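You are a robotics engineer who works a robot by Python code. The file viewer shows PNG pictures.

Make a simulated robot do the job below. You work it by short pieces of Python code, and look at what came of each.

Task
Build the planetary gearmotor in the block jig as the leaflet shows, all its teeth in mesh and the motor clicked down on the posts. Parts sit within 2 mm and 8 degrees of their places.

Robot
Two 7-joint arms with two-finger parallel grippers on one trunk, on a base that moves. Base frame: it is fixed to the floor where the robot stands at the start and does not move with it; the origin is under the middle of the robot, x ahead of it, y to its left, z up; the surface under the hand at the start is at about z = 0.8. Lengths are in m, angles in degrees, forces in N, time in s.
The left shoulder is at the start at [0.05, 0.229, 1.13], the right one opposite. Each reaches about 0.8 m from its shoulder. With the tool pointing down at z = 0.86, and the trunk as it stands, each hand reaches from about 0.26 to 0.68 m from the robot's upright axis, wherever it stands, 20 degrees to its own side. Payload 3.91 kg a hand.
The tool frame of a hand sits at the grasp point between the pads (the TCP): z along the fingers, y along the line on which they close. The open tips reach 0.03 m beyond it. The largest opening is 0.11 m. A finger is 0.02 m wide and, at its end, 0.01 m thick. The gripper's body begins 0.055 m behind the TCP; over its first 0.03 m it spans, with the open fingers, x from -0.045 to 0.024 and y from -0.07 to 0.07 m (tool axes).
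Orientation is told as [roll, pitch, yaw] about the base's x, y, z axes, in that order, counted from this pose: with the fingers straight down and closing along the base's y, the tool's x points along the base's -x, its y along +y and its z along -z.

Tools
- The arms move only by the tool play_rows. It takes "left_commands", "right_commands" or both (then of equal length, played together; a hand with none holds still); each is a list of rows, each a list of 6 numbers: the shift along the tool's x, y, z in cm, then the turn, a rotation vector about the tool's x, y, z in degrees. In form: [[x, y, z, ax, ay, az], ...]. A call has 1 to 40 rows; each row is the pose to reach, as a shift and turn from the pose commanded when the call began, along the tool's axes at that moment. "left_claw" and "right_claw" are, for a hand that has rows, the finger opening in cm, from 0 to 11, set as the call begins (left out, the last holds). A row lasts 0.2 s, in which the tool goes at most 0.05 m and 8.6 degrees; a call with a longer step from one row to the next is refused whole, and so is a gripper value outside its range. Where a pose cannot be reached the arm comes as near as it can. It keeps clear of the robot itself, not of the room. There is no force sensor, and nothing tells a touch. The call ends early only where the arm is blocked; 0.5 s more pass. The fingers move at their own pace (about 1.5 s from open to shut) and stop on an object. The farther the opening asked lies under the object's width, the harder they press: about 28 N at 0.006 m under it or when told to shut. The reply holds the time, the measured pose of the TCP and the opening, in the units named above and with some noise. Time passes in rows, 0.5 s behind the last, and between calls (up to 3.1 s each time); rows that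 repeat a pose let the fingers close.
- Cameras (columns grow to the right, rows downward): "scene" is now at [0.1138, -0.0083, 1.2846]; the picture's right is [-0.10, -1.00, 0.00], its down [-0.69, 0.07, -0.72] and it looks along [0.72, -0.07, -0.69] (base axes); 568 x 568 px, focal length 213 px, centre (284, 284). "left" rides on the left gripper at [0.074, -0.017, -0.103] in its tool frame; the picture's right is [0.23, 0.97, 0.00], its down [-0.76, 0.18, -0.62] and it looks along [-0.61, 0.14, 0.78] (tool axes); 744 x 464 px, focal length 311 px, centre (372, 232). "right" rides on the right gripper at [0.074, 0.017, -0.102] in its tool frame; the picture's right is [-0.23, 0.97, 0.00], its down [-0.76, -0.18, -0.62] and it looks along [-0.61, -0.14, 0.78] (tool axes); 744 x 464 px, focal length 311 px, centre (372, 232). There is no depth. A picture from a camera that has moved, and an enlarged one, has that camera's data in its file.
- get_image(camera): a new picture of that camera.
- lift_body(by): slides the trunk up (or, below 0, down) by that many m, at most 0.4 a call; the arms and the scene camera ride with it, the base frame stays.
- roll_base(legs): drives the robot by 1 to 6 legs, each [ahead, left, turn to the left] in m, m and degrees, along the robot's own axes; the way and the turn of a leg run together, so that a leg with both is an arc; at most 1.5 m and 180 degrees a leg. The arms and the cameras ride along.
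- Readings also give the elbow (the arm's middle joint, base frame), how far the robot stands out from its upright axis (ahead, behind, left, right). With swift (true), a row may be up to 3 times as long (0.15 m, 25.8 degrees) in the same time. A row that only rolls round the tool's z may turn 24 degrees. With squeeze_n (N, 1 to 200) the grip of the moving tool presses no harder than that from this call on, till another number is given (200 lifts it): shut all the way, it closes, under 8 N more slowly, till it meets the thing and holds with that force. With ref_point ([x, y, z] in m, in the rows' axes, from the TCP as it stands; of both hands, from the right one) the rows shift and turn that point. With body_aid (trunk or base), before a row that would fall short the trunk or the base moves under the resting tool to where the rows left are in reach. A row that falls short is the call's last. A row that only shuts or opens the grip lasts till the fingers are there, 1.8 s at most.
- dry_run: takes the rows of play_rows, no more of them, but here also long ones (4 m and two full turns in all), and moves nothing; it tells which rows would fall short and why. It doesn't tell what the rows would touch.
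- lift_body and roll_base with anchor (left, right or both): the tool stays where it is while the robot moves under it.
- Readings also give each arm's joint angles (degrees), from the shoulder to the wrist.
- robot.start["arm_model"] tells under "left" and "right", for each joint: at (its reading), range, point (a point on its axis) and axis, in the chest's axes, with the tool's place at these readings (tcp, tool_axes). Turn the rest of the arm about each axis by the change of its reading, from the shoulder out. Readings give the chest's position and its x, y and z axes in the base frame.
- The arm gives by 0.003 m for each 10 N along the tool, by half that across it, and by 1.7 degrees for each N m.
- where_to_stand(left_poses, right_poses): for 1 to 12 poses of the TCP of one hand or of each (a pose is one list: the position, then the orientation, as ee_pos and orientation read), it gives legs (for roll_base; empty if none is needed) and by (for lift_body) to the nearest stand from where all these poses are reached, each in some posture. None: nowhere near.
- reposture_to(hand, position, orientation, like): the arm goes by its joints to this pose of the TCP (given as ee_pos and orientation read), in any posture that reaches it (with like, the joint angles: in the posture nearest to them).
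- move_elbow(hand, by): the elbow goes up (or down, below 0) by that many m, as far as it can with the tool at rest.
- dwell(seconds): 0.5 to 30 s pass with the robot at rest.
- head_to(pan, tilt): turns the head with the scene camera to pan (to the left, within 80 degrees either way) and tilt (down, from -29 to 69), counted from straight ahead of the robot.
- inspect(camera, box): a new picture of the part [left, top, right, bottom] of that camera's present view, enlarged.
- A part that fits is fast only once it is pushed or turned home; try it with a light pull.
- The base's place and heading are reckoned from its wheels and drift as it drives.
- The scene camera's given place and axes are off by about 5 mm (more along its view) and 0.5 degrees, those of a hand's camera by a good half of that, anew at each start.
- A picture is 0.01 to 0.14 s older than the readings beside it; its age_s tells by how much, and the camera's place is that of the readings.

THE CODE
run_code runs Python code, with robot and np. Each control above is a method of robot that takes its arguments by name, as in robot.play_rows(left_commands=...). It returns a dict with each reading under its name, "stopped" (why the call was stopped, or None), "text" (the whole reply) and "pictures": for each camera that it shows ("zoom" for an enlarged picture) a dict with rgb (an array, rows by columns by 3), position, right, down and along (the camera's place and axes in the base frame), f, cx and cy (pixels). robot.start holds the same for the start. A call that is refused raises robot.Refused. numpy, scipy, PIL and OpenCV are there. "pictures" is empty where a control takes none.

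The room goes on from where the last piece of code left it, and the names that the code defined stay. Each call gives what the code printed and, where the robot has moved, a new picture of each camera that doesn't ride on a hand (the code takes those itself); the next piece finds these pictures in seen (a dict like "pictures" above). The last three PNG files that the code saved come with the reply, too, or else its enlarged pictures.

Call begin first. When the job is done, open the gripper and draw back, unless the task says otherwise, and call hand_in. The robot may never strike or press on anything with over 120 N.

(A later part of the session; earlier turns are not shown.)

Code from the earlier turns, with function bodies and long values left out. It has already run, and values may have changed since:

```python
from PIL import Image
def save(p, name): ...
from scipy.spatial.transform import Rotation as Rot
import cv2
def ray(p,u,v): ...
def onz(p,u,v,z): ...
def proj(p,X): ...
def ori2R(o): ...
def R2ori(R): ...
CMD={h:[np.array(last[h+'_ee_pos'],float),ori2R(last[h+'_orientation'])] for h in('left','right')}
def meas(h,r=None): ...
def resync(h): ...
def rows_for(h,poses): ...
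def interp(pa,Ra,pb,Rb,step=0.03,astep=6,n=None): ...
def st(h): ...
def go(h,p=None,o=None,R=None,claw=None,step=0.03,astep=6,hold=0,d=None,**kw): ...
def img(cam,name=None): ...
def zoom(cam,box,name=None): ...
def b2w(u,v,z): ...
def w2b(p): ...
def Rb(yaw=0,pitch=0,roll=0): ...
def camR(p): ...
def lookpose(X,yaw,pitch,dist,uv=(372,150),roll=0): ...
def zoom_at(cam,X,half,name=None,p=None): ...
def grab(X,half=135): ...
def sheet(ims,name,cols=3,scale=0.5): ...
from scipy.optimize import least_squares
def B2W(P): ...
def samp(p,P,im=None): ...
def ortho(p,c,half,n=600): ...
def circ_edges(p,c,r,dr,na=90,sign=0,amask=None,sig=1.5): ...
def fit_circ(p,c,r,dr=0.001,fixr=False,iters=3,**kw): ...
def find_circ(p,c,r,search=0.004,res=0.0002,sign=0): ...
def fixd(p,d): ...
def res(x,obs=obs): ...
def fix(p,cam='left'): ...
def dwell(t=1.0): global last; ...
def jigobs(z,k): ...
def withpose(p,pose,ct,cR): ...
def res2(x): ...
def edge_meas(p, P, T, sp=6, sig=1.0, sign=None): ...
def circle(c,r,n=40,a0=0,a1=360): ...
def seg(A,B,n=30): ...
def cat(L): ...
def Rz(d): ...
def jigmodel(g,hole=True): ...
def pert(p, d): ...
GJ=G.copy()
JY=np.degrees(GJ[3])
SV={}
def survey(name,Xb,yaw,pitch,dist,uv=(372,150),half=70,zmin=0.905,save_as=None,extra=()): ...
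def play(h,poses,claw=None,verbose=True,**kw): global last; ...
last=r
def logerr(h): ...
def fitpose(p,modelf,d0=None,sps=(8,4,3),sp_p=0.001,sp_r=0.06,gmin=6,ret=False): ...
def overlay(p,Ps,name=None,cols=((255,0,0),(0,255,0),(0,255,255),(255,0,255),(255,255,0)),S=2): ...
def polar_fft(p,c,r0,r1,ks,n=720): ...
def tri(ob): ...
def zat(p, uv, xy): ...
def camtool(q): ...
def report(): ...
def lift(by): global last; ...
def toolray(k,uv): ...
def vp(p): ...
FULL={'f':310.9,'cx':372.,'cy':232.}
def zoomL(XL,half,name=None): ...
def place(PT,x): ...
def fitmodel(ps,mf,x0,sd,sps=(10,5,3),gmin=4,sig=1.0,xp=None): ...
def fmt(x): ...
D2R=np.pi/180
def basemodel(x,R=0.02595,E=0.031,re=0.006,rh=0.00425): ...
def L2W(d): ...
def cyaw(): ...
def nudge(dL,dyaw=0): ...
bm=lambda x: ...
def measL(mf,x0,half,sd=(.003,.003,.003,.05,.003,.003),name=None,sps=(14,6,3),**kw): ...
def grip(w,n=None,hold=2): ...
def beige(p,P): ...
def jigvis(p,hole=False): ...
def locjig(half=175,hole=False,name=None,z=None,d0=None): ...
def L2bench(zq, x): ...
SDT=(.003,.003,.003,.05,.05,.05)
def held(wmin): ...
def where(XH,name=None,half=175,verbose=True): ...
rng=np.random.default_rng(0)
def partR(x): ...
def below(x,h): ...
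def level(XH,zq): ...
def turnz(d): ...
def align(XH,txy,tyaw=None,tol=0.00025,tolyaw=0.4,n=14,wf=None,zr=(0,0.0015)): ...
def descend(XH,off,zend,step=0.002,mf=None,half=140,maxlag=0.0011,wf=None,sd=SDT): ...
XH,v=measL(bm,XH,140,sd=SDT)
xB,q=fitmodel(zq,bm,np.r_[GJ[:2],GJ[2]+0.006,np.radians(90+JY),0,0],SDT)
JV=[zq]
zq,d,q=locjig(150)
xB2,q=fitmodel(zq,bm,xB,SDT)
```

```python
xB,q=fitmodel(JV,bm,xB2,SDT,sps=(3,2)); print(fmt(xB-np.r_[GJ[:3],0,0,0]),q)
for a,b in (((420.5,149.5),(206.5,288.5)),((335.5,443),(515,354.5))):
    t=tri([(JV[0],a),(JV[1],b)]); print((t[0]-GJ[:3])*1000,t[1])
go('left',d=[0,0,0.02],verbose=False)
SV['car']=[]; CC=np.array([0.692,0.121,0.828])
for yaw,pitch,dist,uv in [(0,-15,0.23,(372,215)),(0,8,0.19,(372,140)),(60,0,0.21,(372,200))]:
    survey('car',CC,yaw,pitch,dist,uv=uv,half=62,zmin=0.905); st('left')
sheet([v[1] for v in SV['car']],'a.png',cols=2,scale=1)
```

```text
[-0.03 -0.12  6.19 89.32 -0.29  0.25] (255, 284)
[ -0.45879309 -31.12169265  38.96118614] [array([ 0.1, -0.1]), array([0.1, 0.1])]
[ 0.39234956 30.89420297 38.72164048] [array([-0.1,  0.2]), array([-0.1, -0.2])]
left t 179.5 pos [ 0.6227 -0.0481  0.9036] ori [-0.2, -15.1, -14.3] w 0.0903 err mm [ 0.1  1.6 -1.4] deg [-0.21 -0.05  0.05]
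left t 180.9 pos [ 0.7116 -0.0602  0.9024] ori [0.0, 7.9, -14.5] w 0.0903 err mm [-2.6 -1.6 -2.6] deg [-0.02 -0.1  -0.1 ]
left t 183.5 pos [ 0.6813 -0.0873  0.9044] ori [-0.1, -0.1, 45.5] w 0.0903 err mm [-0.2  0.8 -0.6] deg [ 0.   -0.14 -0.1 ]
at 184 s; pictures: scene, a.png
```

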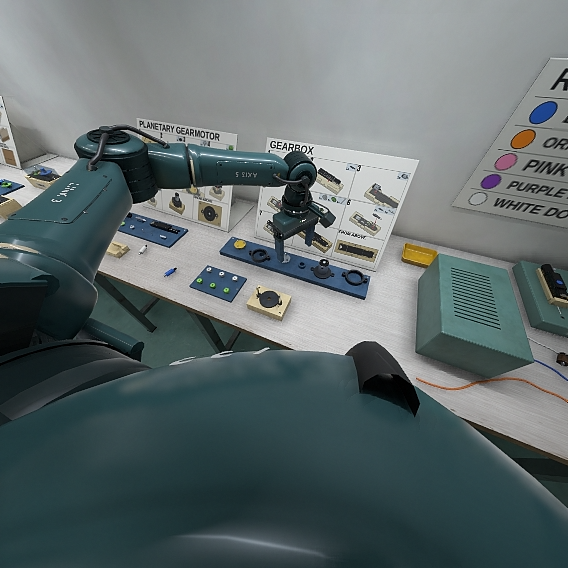

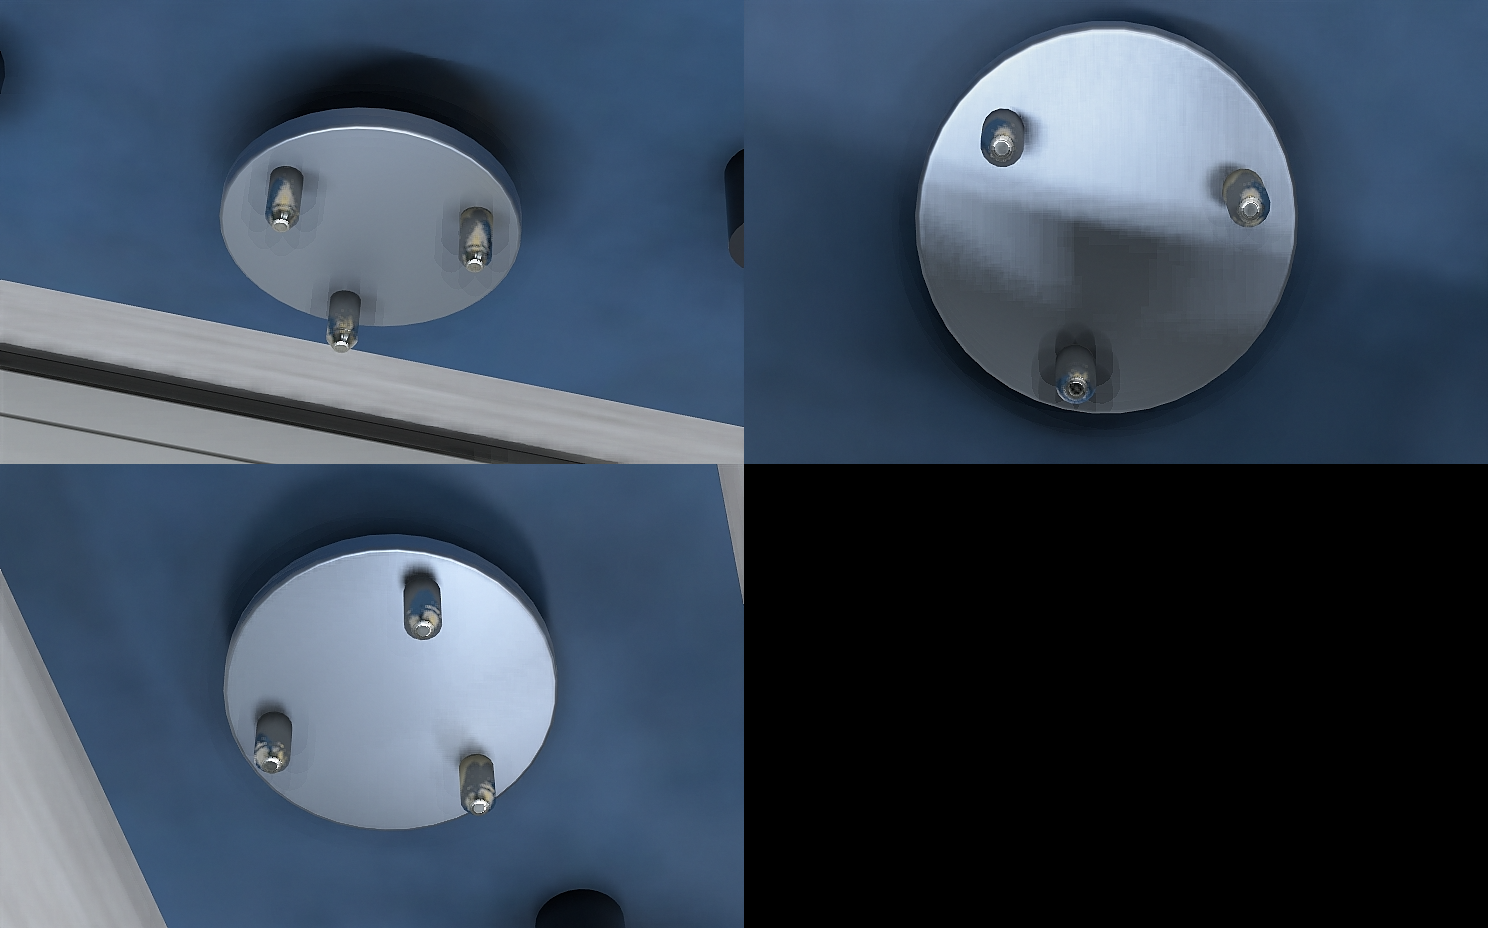

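```python
AX=np.r_[xB[:2],GJ[2]+0.006]; POSTYAW=np.degrees(np.arctan2(62.016,0.851)); print(POSTYAW)
c0,c1,c2=[v[1] for v in SV['car']]
tips=[tri([(c0,a),(c1,b),(c2,c)]) for a,b,c in (((342,346),(332,388),(271,301)),((281,225),(257,147),(423,166)),((475,265),(506,209),(479,343)))]
for t in tips: print((t[0]*1000).round(2),t[1])
TP=np.array([t[0] for t in tips]); cc=TP.mean(0); print(cc,np.linalg.norm(TP-cc,axis=1),np.degrees(np.arctan2(*(TP-cc)[:,1::-1].T)))
# per view: centre of the tips at that height, then height and radius of the rim around it
for p_,uvs in ((c0,[(342,346),(281,225),(475,265)]),(c1,[(332,388),(257,147),(506,209)]),(c2,[(271,301),(423,166),(479,343)])):
    T=np.array([w2b(onz(p_,*uv,cc[2])) for uv in uvs]); m=T.mean(0)
    o=w2b(p_['position']); ad=np.degrees(np.arctan2(m[1]-o[1],m[0]-o[0]))
    mf=lambda x:(lambda PT:(B2W(PT[0]),B2W(PT[1])))(cat([circle((m[0],m[1],x[0]),x[1],40,ad-80,ad+80),circle((m[0],m[1],x[0]-x[2]),x[1],40,ad+100,ad+260)]))
    xx,q=fitmodel(p_,mf,[cc[2]-0.008,0.017,0.003],[.003,.002,.001],sps=(14,8,3)); print(np.linalg.norm(T-m,axis=1)*1000,(cc[2]-xx[0])*1000,xx*1000,q)
    if p_ is c0: overlay(p_,[mf(xx)[0]],'a.png')
```

```text
89.21382146090343
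[703.83 120.1  837.52] [array([-1.1,  3. ]), array([ 6.3, -9.9]), array([-7.5, -1. ])]
[683.47 108.61 837.65] [array([-1.2,  3. ]), array([  6.4, -11. ]), array([-8.2, -0.9])]
[683.75 131.9  837.58] [array([-0.8,  3.1]), array([  6.5, -11.4]), array([-8.1, -1. ])]
[0.69035051 0.12020386 0.83758324] [0.01347757 0.01347934 0.01342787] [  -0.43667773 -120.68406814  119.43315384]
[13.34484503 13.37561757 13.37957587] 7.359800224864488 [830.22343595  17.98319177   0.37593632] (75, 80)
[13.45520304 13.49559224 13.44858874] 6.597476882936326 [830.98575929  18.01899057   1.34425092] (69, 80)
[13.50185082 13.45251294 13.4693114 ] 7.667770186093548 [829.91546599  18.06885924   0.18235229] (69, 80)
at 184 s; pictures: a.png
```

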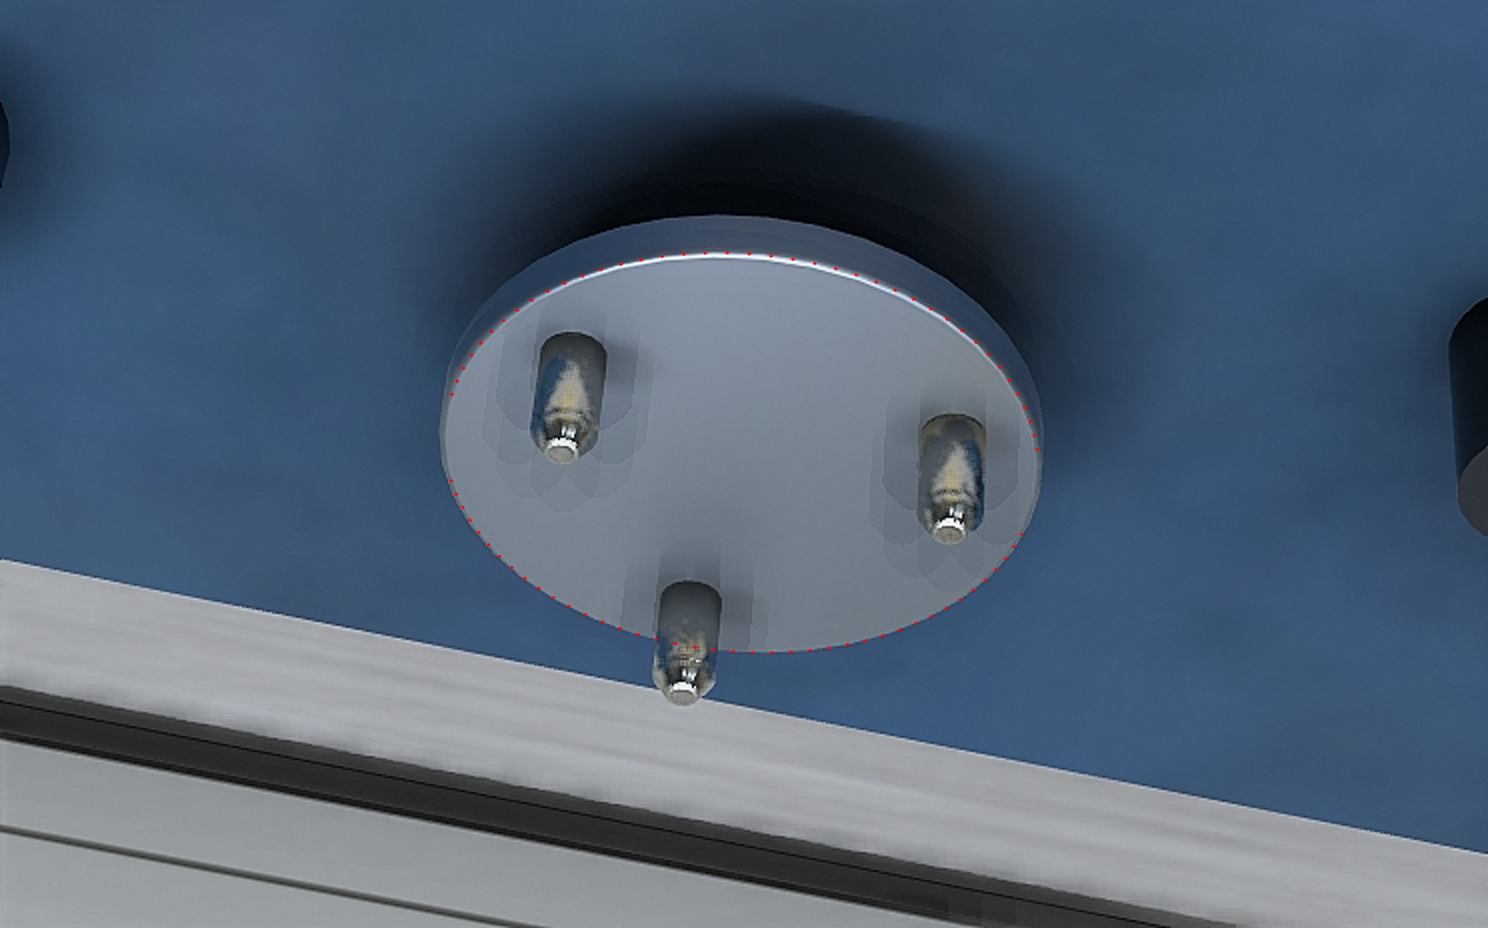

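```python
go('left',p=b2w(0.62,0.14,0.93),R=Rb(0),verbose=False)
pr=img('right'); resync('right'); pR,RR=CMD['right']
CTR=RR.T@(np.array(pr['position'])-pR); CRR=RR.T@camR(pr); print(CTR)
def rightpose(C,yaw,pitch):
    R=Rb(yaw,pitch); return B2W(C)-R@CTR,R
pp,R=rightpose([0.44,-0.17,0.885],78,-58)
q=dict(FULL); q['position']=pp+R@CTR; R2=R@CRR; q['right'],q['down'],q['along']=R2.T
print(w2b(pp),proj(q,B2W([AX,AX+[0,0,0.05],AX+[0,0,0.1]])))
mid=(b2w(0.47,-0.20,1.05),Rb(50,-30))
print(robot.dry_run(right_commands=rows_for('right',[mid,(pp+[0,0,0.08],R),(pp,R)]))['text'])
sc=img('scene'); print([w2b(onz(sc,*uv,z_)).round(3) for uv,z_ in (((417,357),0.8),((443,251),0.9),((424,329),0.9),((520,357),0.9))])
```

```text
[ 0.07409351  0.0166223  -0.10147084]
[ 0.48231366 -0.05087869  0.89406351] [[359.2656829  142.22512623]
 [370.07872891 197.02258452]
 [380.51445532 249.90789381]]
right hand would fall short: row 1, 2 (row 1: joint 4 at its end (1 is at the shoulder); short by 0.079 m and 19.0 degrees; another posture of the arm reaches the last pose; with body_aid the robot looks for a place from which the rows are in reach)
[array([ 0.53 , -0.272,  0.8  ]), array([ 0.8  , -0.286,  0.9  ]), array([ 0.54 , -0.239,  0.9  ]), array([ 0.545, -0.402,  0.9  ])]
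at 186 s; pictures: scene
```

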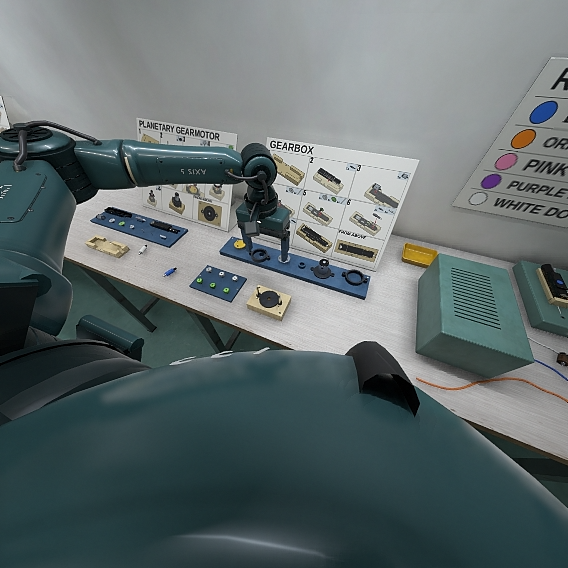

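```python
for C,yaw in (([0.44,-0.17,0.885],78),([0.48,-0.17,0.885],85),([0.46,-0.15,0.885],78)):
    pp,R=rightpose(C,yaw,-58)
    way=[(b2w(0.50,-0.36,1.05),Rb(0)),(b2w(0.54,-0.16,1.0),Rb(50,-20)),(pp+[0,0,0.06],R),(pp,R)]
    print(C,robot.dry_run(right_commands=rows_for('right',way))['text'])
```

```text
[0.44, -0.17, 0.885] every row is in reach
[0.48, -0.17, 0.885] every row is in reach
[0.46, -0.15, 0.885] every row is in reach
at 186 s; pictures: scene
```

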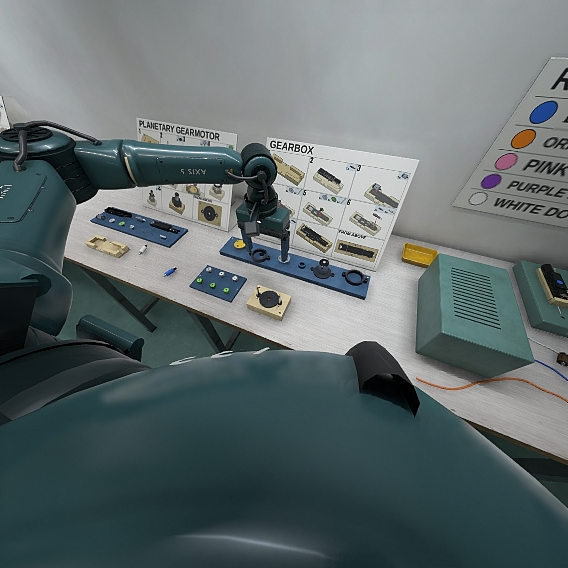

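```python
pp,R=rightpose([0.44,-0.17,0.885],78,-58)
go('right',p=b2w(0.50,-0.36,1.05),R=Rb(0))
go('right',p=b2w(0.53,-0.16,1.02),R=Rb(50,-20))
go('right',p=pp+[0,0,0.06],R=R)
print(last['text']); img('right','a.png');
```

```text
right t 187.4 pos [ 0.3964 -0.4731  1.047 ] ori [-0.1, 0.2, -14.6] w 0.1101 err mm [ 1.6 -0.1 -3. ] deg [-0.05  0.22 -0.2 ]
right t 189.7 pos [ 0.4744 -0.2878  1.0213] ori [-0.3, -19.8, 35.7] w 0.1101 err mm [ 0.8 -1.   1.3] deg [-0.35 -0.   -0.  ]
right t 191.8 pos [ 0.4552 -0.1683  0.9531] ori [0.1, -57.9, 63.9] w 0.1101 err mm [ 0.7  0.9 -1. ] deg [-0.07  0.09  0.38]
time: 191.8
left_ee_pos: [0.6366, -0.019, 0.9277]
left_orientation: [-0.2, -0.1, -14.4]
left_gripper_width: 0.0903
left_joint angles: [92.8, 48.8, -100.6, 102.5, -90.0, 81.1, -126.3]
left_elbow: [0.5087, 0.249, 1.1641]
right_ee_pos: [0.4552, -0.1683, 0.9531]
right_orientation: [0.1, -57.9, 63.9]
right_gripper_width: 0.1101
right_joint angles: [57.6, 42.5, -80.1, 132.5, -126.9, 39.3, -167.2]
right_elbow: [0.2701, -0.5918, 1.0299]
right joints allow a turn about the tool's z of: [300.0, -60.0]
trunk travel left (down, up): [-0.375, 0.128]
robot x, y, heading: [0.135, -0.1187, -14.8]
stands out: [0.509, 0.295, 0.516, 0.487]
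chest position: [0.1317, -0.1174, 1.1577]
chest axes: [[0.9679, -0.2512, 0.0], [0.2512, 0.9679, 0.0], [0.0, 0.0, 1.0]]
head pan, tilt: [22.1, 52.1]
at 192 s; pictures: scene, a.png
```

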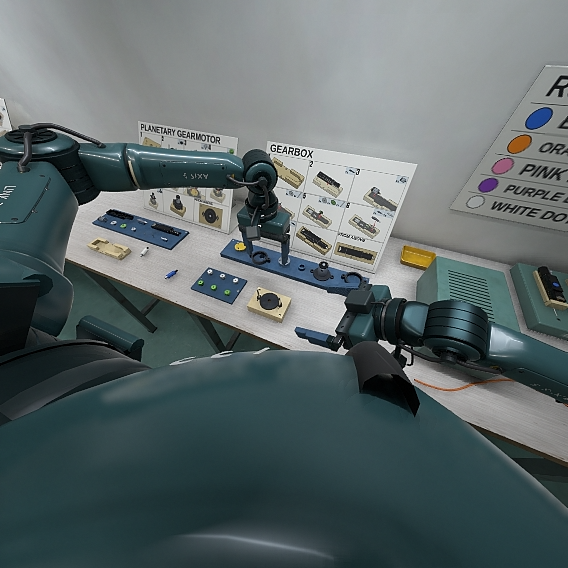

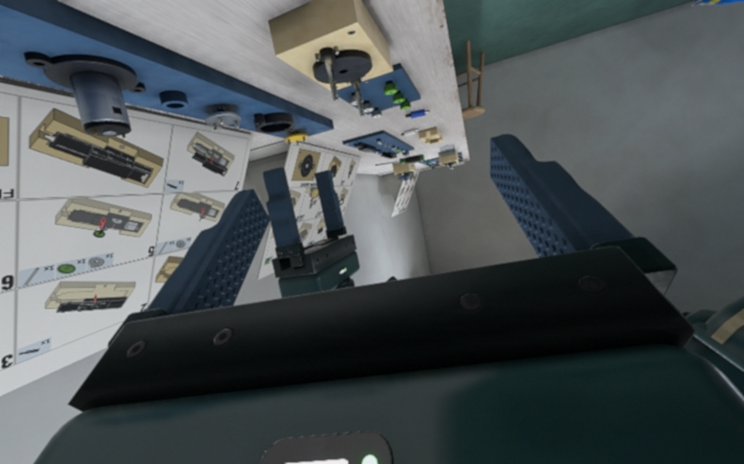

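```python
go('right',p=pp,R=R,step=0.015); print(last['right_elbow'],last['chest position'])
def side(Xb,half=62,name=None,S=1):
    z=zoom_at('right',B2W(Xb),half)
    if name: Image.fromarray(np.ascontiguousarray(cv2.resize(z['rgb'],None,fx=S,fy=S,interpolation=cv2.INTER_CUBIC)[::-1,::-1])).save(name)
    return fix(z,'right')
s1=side(AX,75,'a.png'); s2_=side([0.69,0.12,0.825],62,'b.png'); s3_=side([0.69,0.0,0.83],62,'c.png')
```

```text
right t 193.3 pos [ 0.4555 -0.1698  0.8946] ori [0.0, -57.9, 63.7] w 0.1101 err mm [ 1.  -0.6  0.5] deg [-0.09  0.04  0.1 ]
[0.2731, -0.5929, 1.0273] [0.1324, -0.117, 1.1553]
at 193 s; pictures: scene, a.png, b.png, c.png
```

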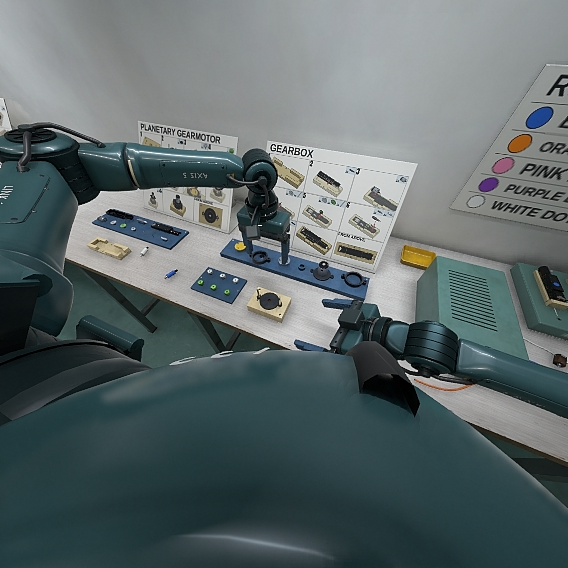

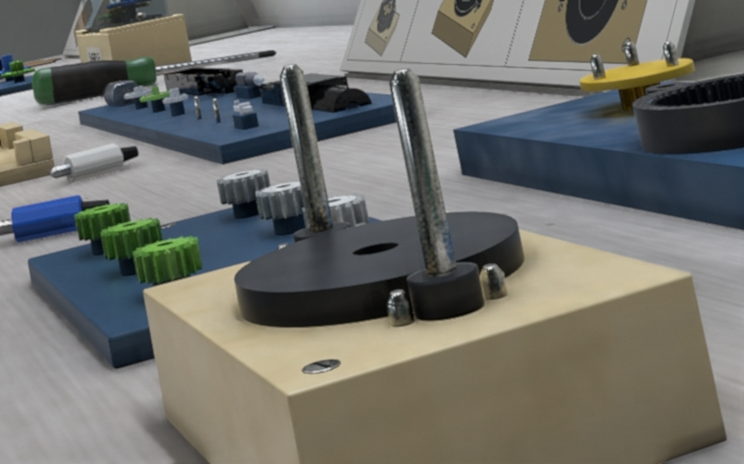

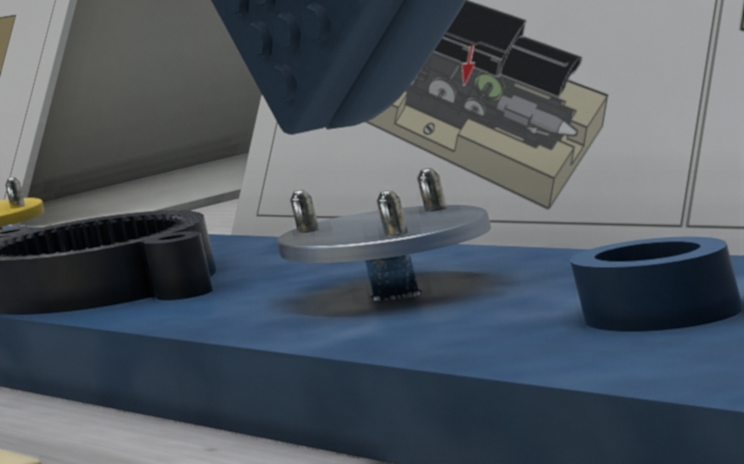

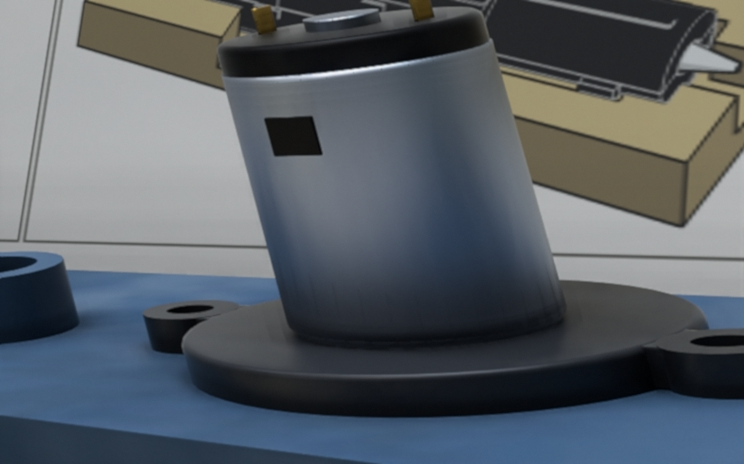

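```python
go('left',p=b2w(AX[0],AX[1],0.905),R=Rb(70.5),claw=2.0,hold=3)
za=side([AX[0],AX[1],0.895],75,'a.png',S=2); ta=CMD['left'][0].copy(),CMD['left'][1].copy()
go('left',R=Rb(-19.5),hold=1)
zb=side([AX[0],AX[1],0.895],75,'b.png',S=2)
```

```text
left t 196.3 pos [ 0.5423 -0.0354  0.9041] ori [-0.2, -0.2, 56.1] w 0.0206 err mm [-1.   0.1 -0.9] deg [ 0.05 -0.28 -0.  ]
left t 199.9 pos [ 0.5421 -0.0342  0.9041] ori [-0.2, -0.1, -34.2] w 0.0206 err mm [-1.2  1.3 -0.9] deg [-0.22  0.03 -0.3 ]
at 200 s; pictures: scene, a.png, b.png
```

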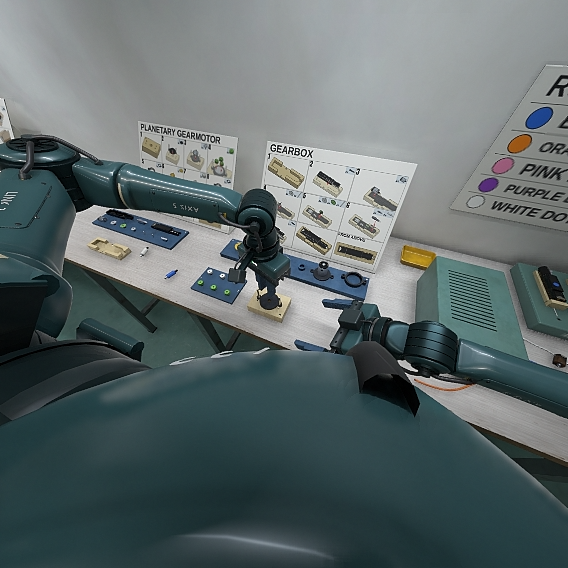

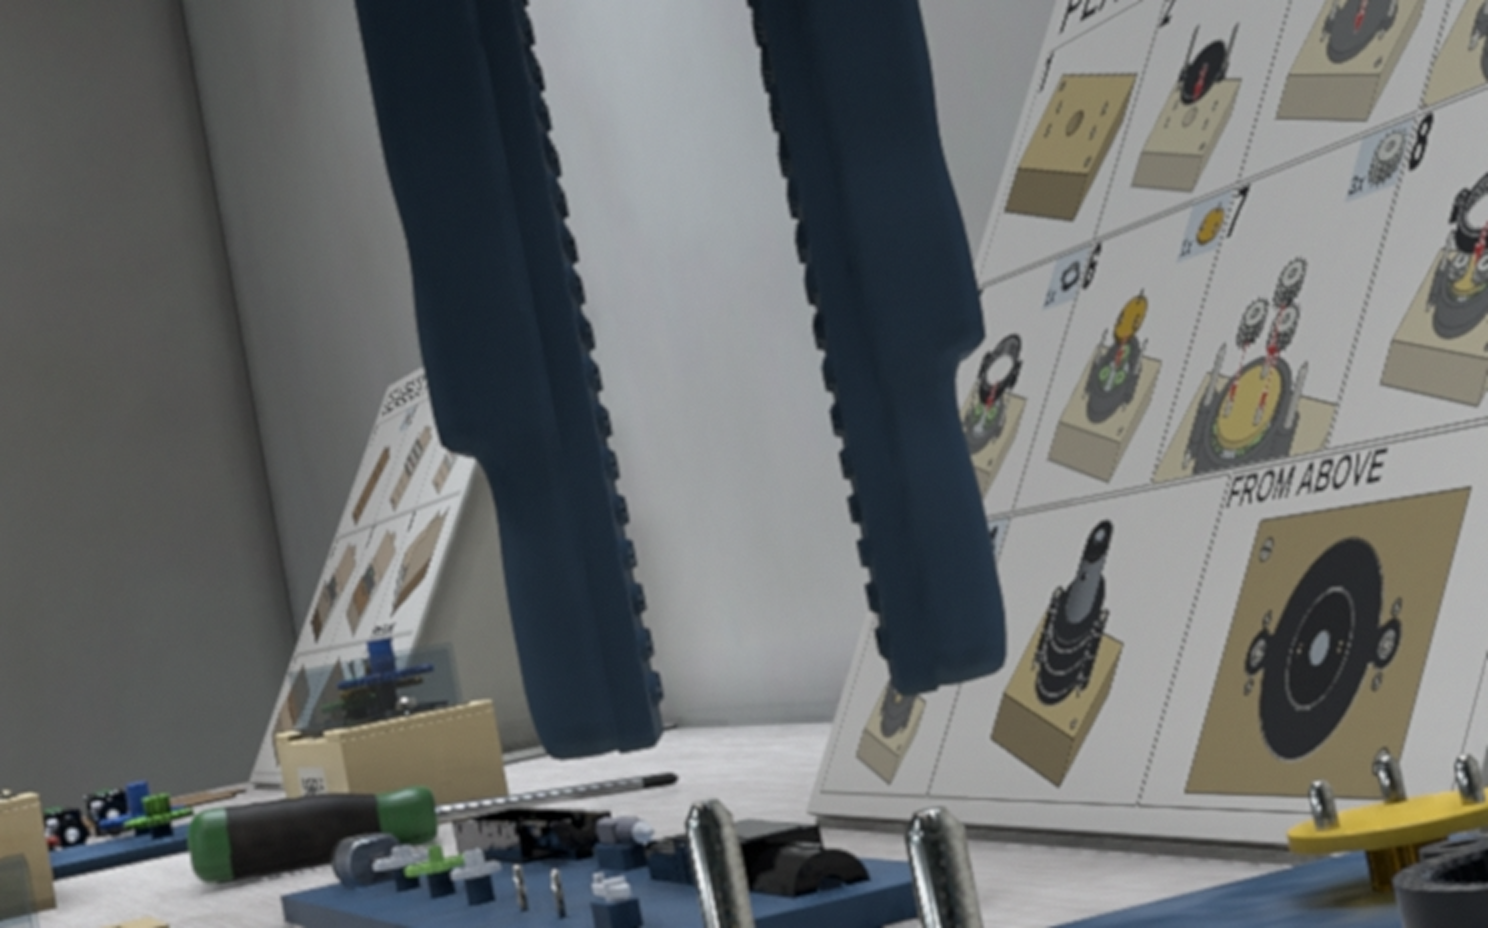

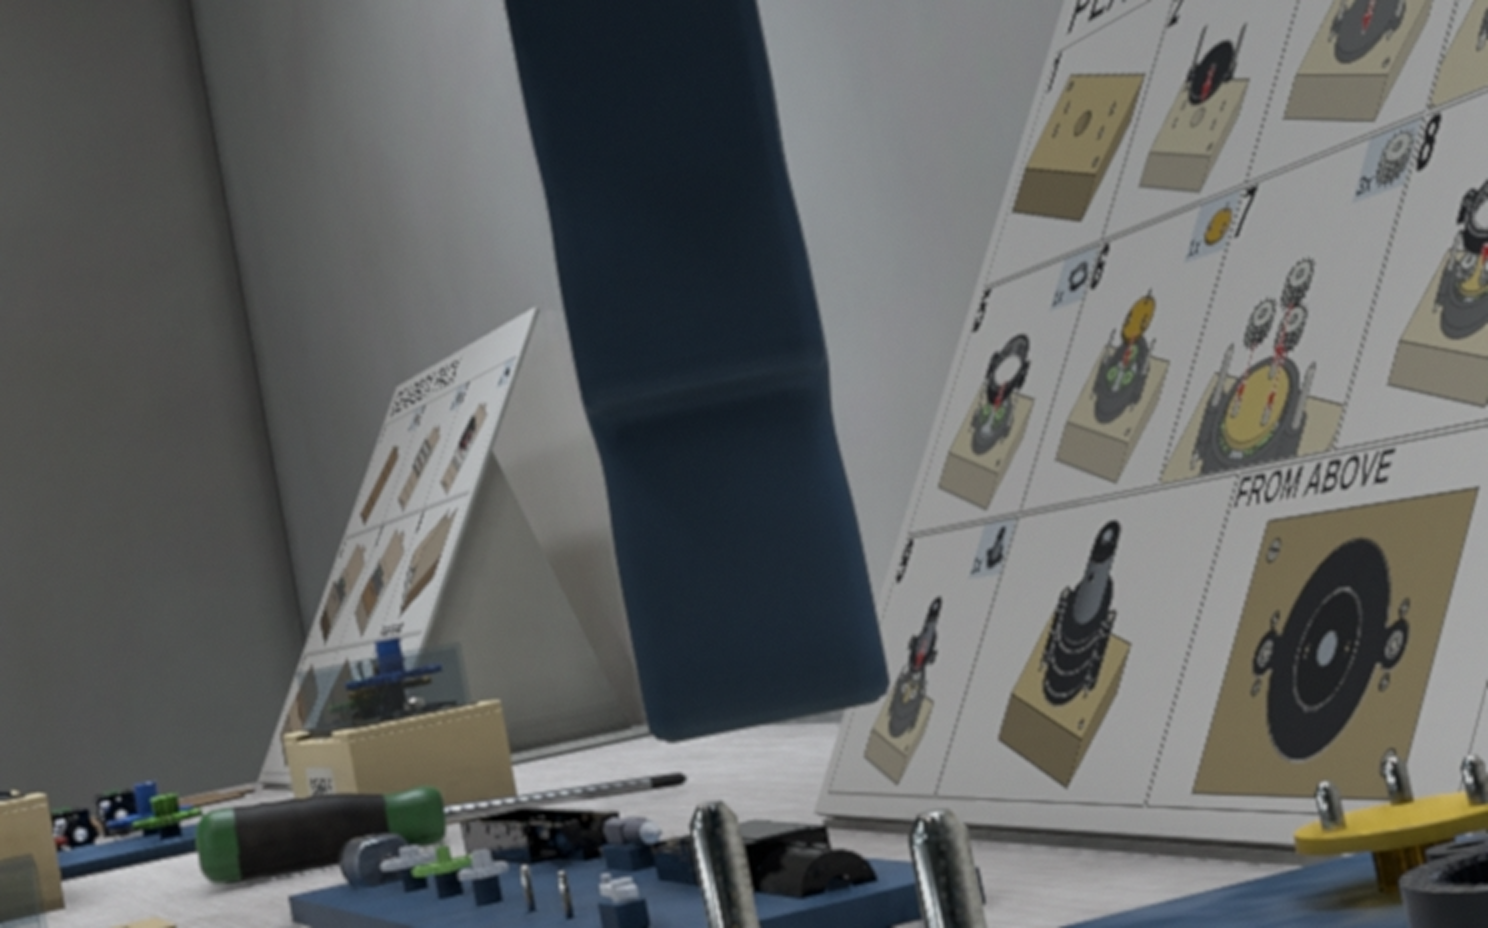

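```python
def viewaz(x,cam=None):
    o=w2b(vp(FULL)['position']) if cam is None else w2b(cam['position'])
    return np.degrees(np.arctan2(x[1]-o[1],x[0]-o[0])-x[3])
RC=0.01805
def carmodel(x,az,R=None,th=0.003,tips=True,hp=0.0073):
    R=R or RC
    L=[circle((0,0,-0.0002),R,40,az-78,az+78),circle((0,0,-th+0.0002),R,40,az+102,az+258)]
    if tips:
        for a in (0,120,240):
            c=np.array([np.cos(a*D2R),np.sin(a*D2R),0])*0.0135; n=np.array([-np.sin(az*D2R),np.cos(az*D2R),0])*0.00195
            L+=[seg(c+n+[0,0,0.0008],c+n+[0,0,0.005],6),seg(c-n+[0,0,0.0008],c-n+[0,0,0.005],6)]
    return place(cat(L),x)
def cm_for(x,cam=None,**kw):
    az=viewaz(x,cam); return lambda y:carmodel(y,az,**kw)
go('left',p=b2w(0.60,0.11,0.915),R=Rb(45),verbose=False)
go('left',p=b2w(cc[0],cc[1],0.905),R=Rb(90),claw=4.8,verbose=False)
go('left',p=b2w(cc[0],cc[1],0.872),hold=1)
v=vp(zoomL([0,0,-0.042],90)); c=find_circ(v,[0,0,-0.042],RC,0.004); x=np.r_[c,-90*D2R,0,0]
x,v=measL(cm_for(x),x,90,name='a.png',sps=(10,5,3))
```

```text
left t 205.3 pos [ 0.6962 -0.0563  0.8701] ori [0.2, 0.1, 75.9] w 0.0475 err mm [-2.4 -1.  -1.9] deg [-0.05  0.22  0.3 ]
L [  0.41  -0.26 -43.24 -90.34  -0.04   0.21] (68, 116)
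at 205 s; pictures: scene, a.png
```

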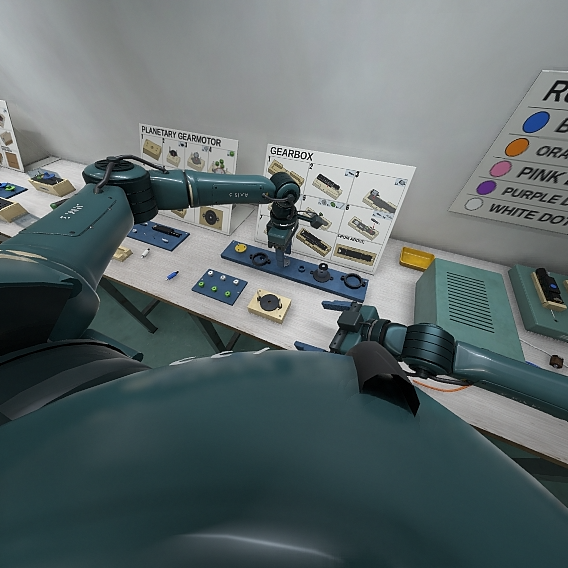

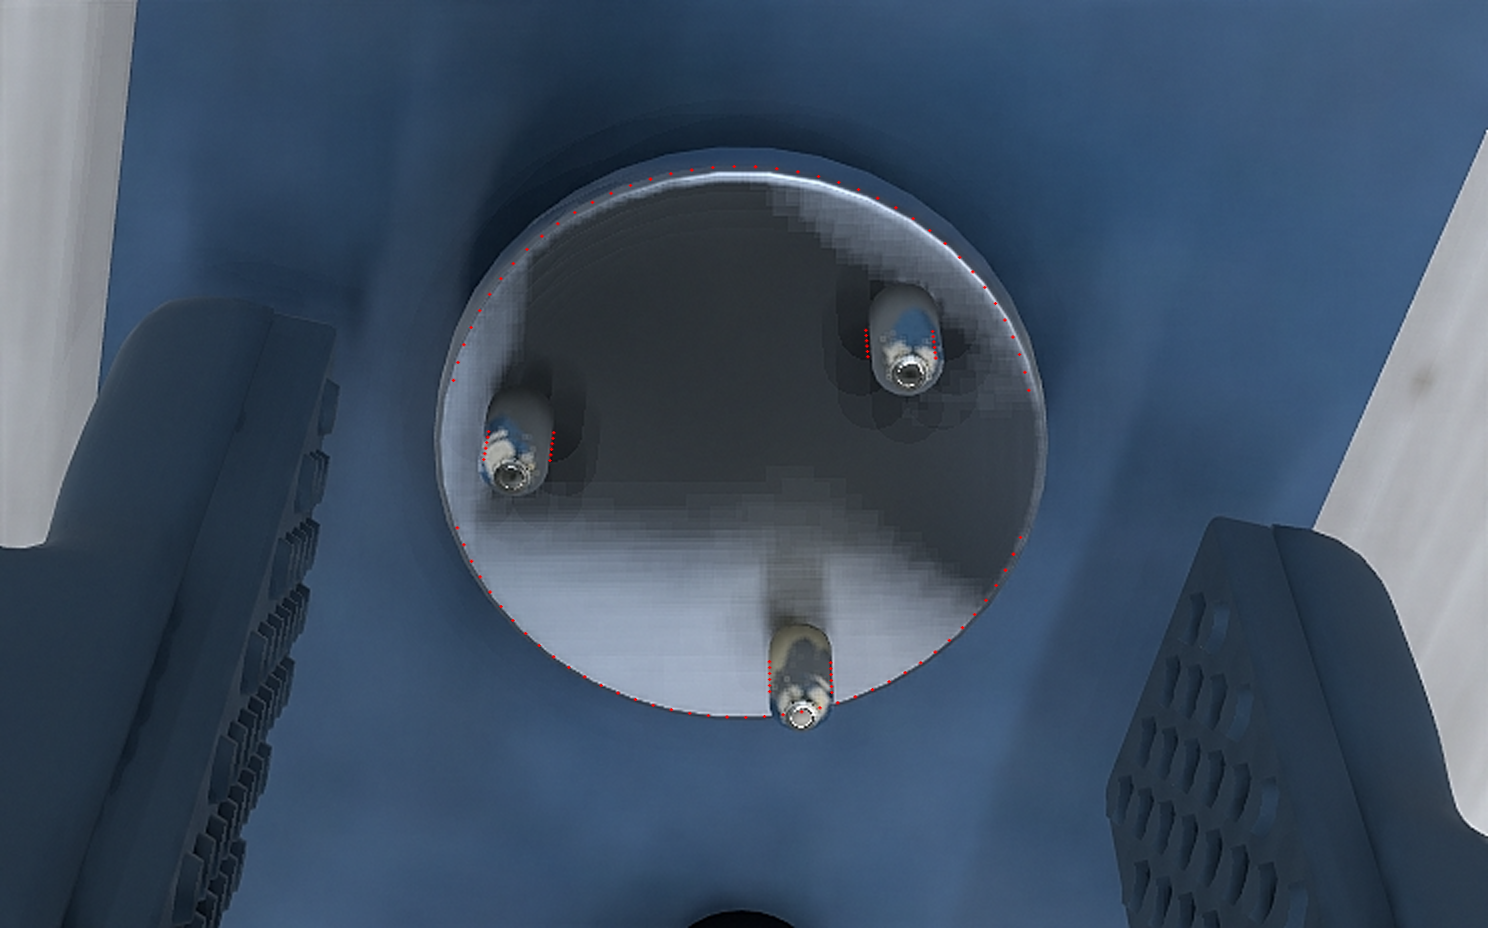

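```python
def find_tip(p,c,search=0.0012,r=0.00082):
    res=0.00004; n=int(2*(r*1.6+search)/res)+8; half=n*res/2
    O=ortho(p,c,half,n).astype(np.float32).mean(2); O=cv2.GaussianBlur(O,(0,0),1.2)
    gx=cv2.Sobel(O,cv2.CV_32F,1,0); gy=cv2.Sobel(O,cv2.CV_32F,0,1)
    m=int(search/res); o=np.arange(-m,m+1); best=np.zeros((2*m+1,2*m+1))
    for rr in np.arange(0.75,1.4,0.07)*r:
        acc=np.zeros_like(best)
        for a in np.arange(32)*np.pi/16:
            y=np.round(n/2-0.5+o+np.sin(a)*rr/res).astype(int); x=np.round(n/2-0.5+o+np.cos(a)*rr/res).astype(int)
            g=gx[np.ix_(y,x)]*np.cos(a)+gy[np.ix_(y,x)]*np.sin(a); t=-gx[np.ix_(y,x)]*np.sin(a)+gy[np.ix_(y,x)]*np.cos(a)
            acc+=np.sign(g)*np.sqrt(np.maximum(np.abs(g)-np.abs(t),0))
        best+=acc**2
    iy,ix=np.unravel_index(best.argmax(),best.shape)
    return np.array([c[0]-o[iy]*res,c[1]-o[ix]*res,c[2]])
HP=0.0073
TIPS=(np.array([[np.cos(a*D2R)*0.0135,np.sin(a*D2R)*0.0135,HP] for a in (0,120,240)]),np.zeros((3,3)))
def fit_tips(ps,x0,sd=(.003,.003,.003,.05,.002,.002),search=0.0012,which=(0,1,2)):
    if isinstance(ps,dict): ps=[ps]
    P=w2b(place(TIPS,x0)[0]); which=list(which)
    U=[np.array([proj(p,B2W(find_tip(p,P[k],search))) for k in which]) for p in ps]
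    f=lambda x:np.concatenate([(proj(p,place(TIPS,x)[0][which])-u).ravel() for p,u in zip(ps,U)])
    s=least_squares(lambda x:np.r_[f(x)/0.5,(x-x0)/np.array(sd)],x0,x_scale=1e-3)
    return s.x,np.abs(f(s.x)).max().round(1)
xt,e=fit_tips(v,x); print(fmt(xt),e)
az=viewaz(xt)
x2,q=fitmodel(v,lambda y:carmodel(y[:6],az,y[6],y[7]),np.r_[xt,0.0181,0.003],[.00003]*3+[.002,.003,.003,.001,.001],sps=(3,2)); print(fmt(x2),q)
overlay(v,[carmodel(x2[:6],az,x2[6],x2[7])[0],place(TIPS,xt)[0]],'a.png');
```

```text
[ -0.96  -0.43 -40.96 -90.46  -0.02   0.22] 0.4
[ -0.95  -0.48 -40.97 -90.57  -0.14   0.28  17.92   2.47] (78, 116)
at 205 s; pictures: a.png
```

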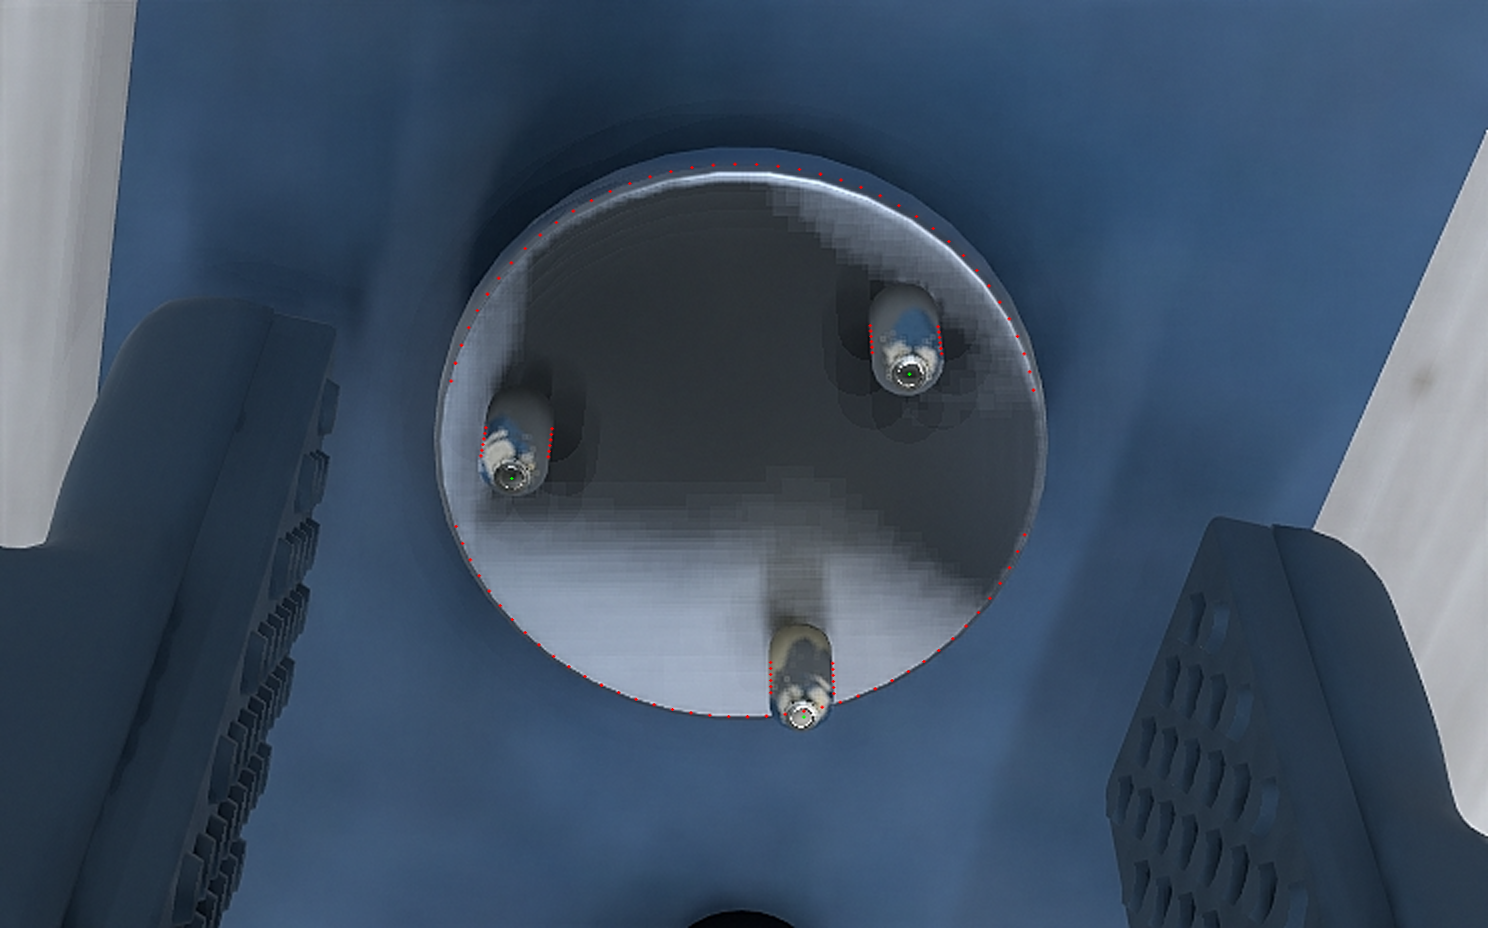

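```python
def mfx(y):
    x=xt.copy(); x[2]-=y[2]; return carmodel(x,az,y[0],y[1],tips=False)
y,q=fitmodel(v,mfx,[0.01835,0.003,0.0008],[.001,.001,.001],sps=(3,2),gmin=2); print(y*1000,q)
overlay(v,[mfx(y)[0]],'a.png');
def measT(x,half=90,search=0.0012,sd=(.003,.003,.003,.05,.002,.002),name=None):
    v=vp(zoomL(np.array(x[:3])+[0,0,0.003],half)); x,e=fit_tips(v,np.array(x,float),sd,search); print('T',fmt(x),e)
    if name: overlay(v,[place(TIPS,x)[0]],name)
    return x,v
x=xt
nudge([x[0],x[1],0]); x,v=measT(np.r_[0,0,x[2:]],search=0.002)
for i in range(4):
    if abs(x[1])<0.00035 and abs(x[0])<0.001: break
    nudge([x[0]*0.7,x[1]*0.7,rng.uniform(-0.0005,0.0005)]); x,v=measT(np.r_[0,0,x[2:]],search=0.002)
```

```text
[18.39426408  2.93278866  0.849128  ] (71, 80)
T [ -0.22   0.24 -41.2  -90.43  -0.     0.24] 0.4
at 206 s; pictures: scene, a.png
```

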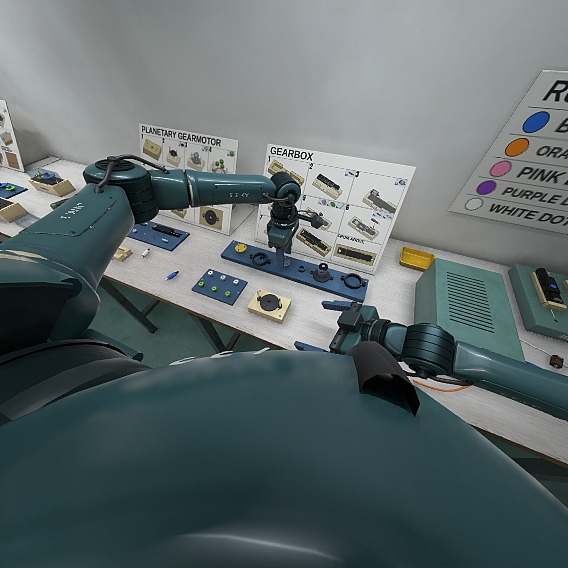

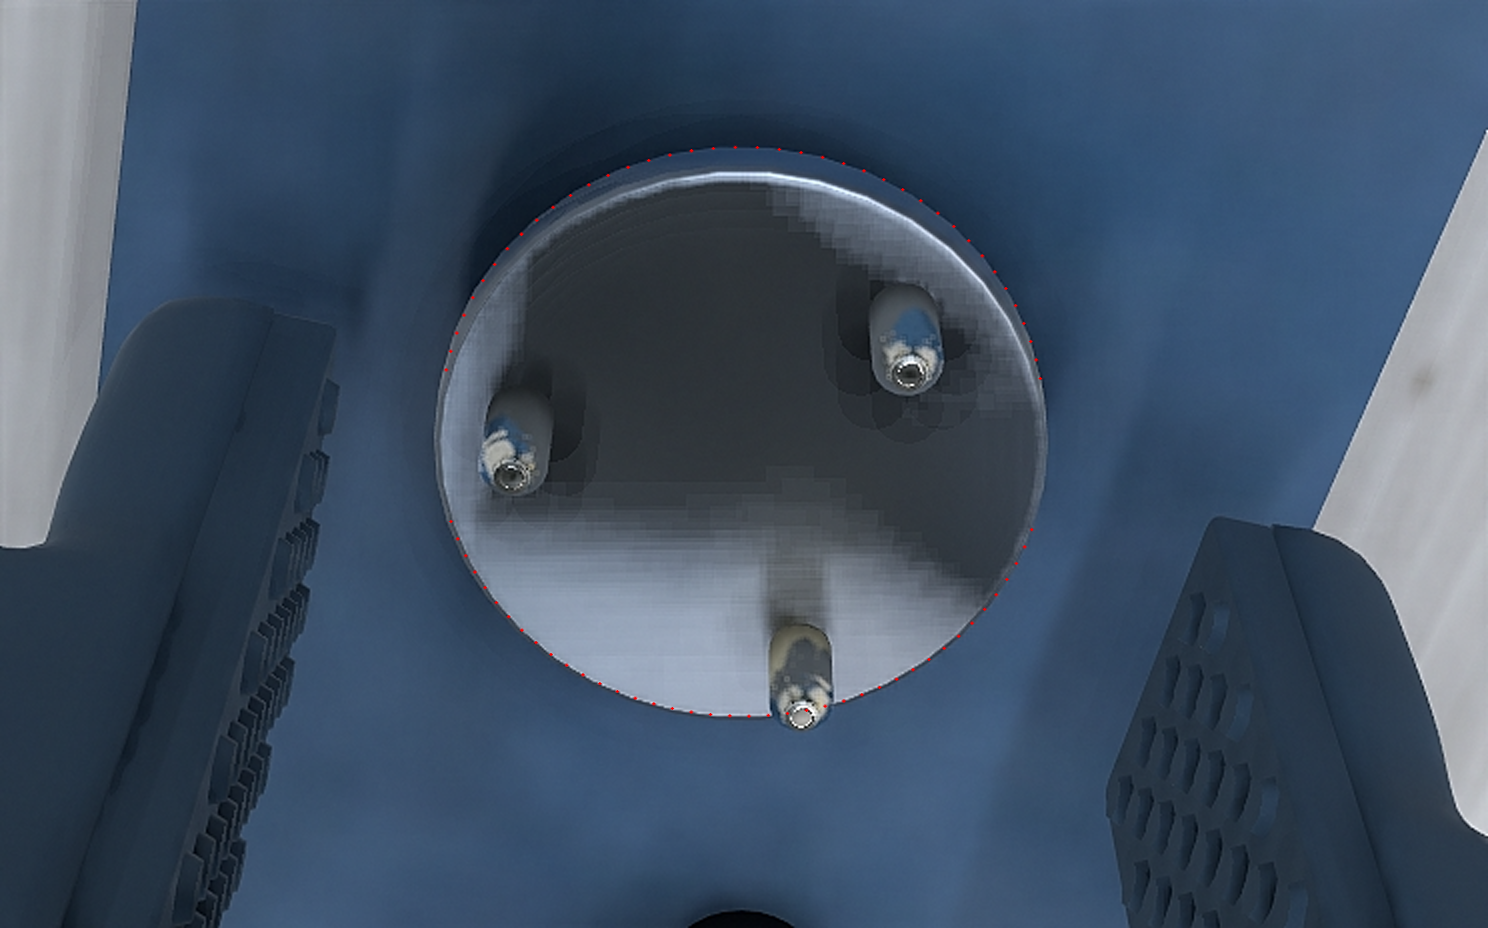

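```python
HP=0.0081; RC=0.0184; TIPS[0][:,2]=HP; x[2]-=0.0008
def lower_to(x,zL,meas,tol=0.0005):
    for i in range(3):
        by=x[2]-zL
        if abs(by)<tol: break
        if abs(by)<0.001: by=np.sign(by)*0.001
        lift(by); x=x.copy(); x[2]-=by; x,v=meas(x)
    return x
x=lower_to(x,-0.025,lambda x:measT(x,100,0.0015))
side([cc[0],cc[1],0.83],62,'a.png')
grip(4.1); grip(0,20,hold=4); x,v=measT(x,100)
lift(0.008); x,v=measT(x,100); held(0.03)
lift(0.022); x,v=measT(x,100); held(0.03)
sv=side([cc[0],cc[1],0.845],62,'b.png'); print(last['chest position'],CMD['right'][0])
```

```text
T [  0.39   0.43 -26.15 -90.65  -0.     0.24] 0.0
T [  0.42   0.54 -25.   -90.57  -0.     0.23] 0.1
width 0.0408 t 208.2
width 0.035 t 209.8
T [  0.36   0.2  -24.79 -90.71  -0.03   0.23] 0.3
T [  0.46   0.24 -24.96 -90.6   -0.01   0.22] 0.2
T [  0.43   0.23 -24.9  -90.63  -0.01   0.21] 0.1
[0.1322, -0.117, 1.1734] [ 0.45450788 -0.16922677  0.90591798]
at 212 s; pictures: scene, a.png, b.png
```

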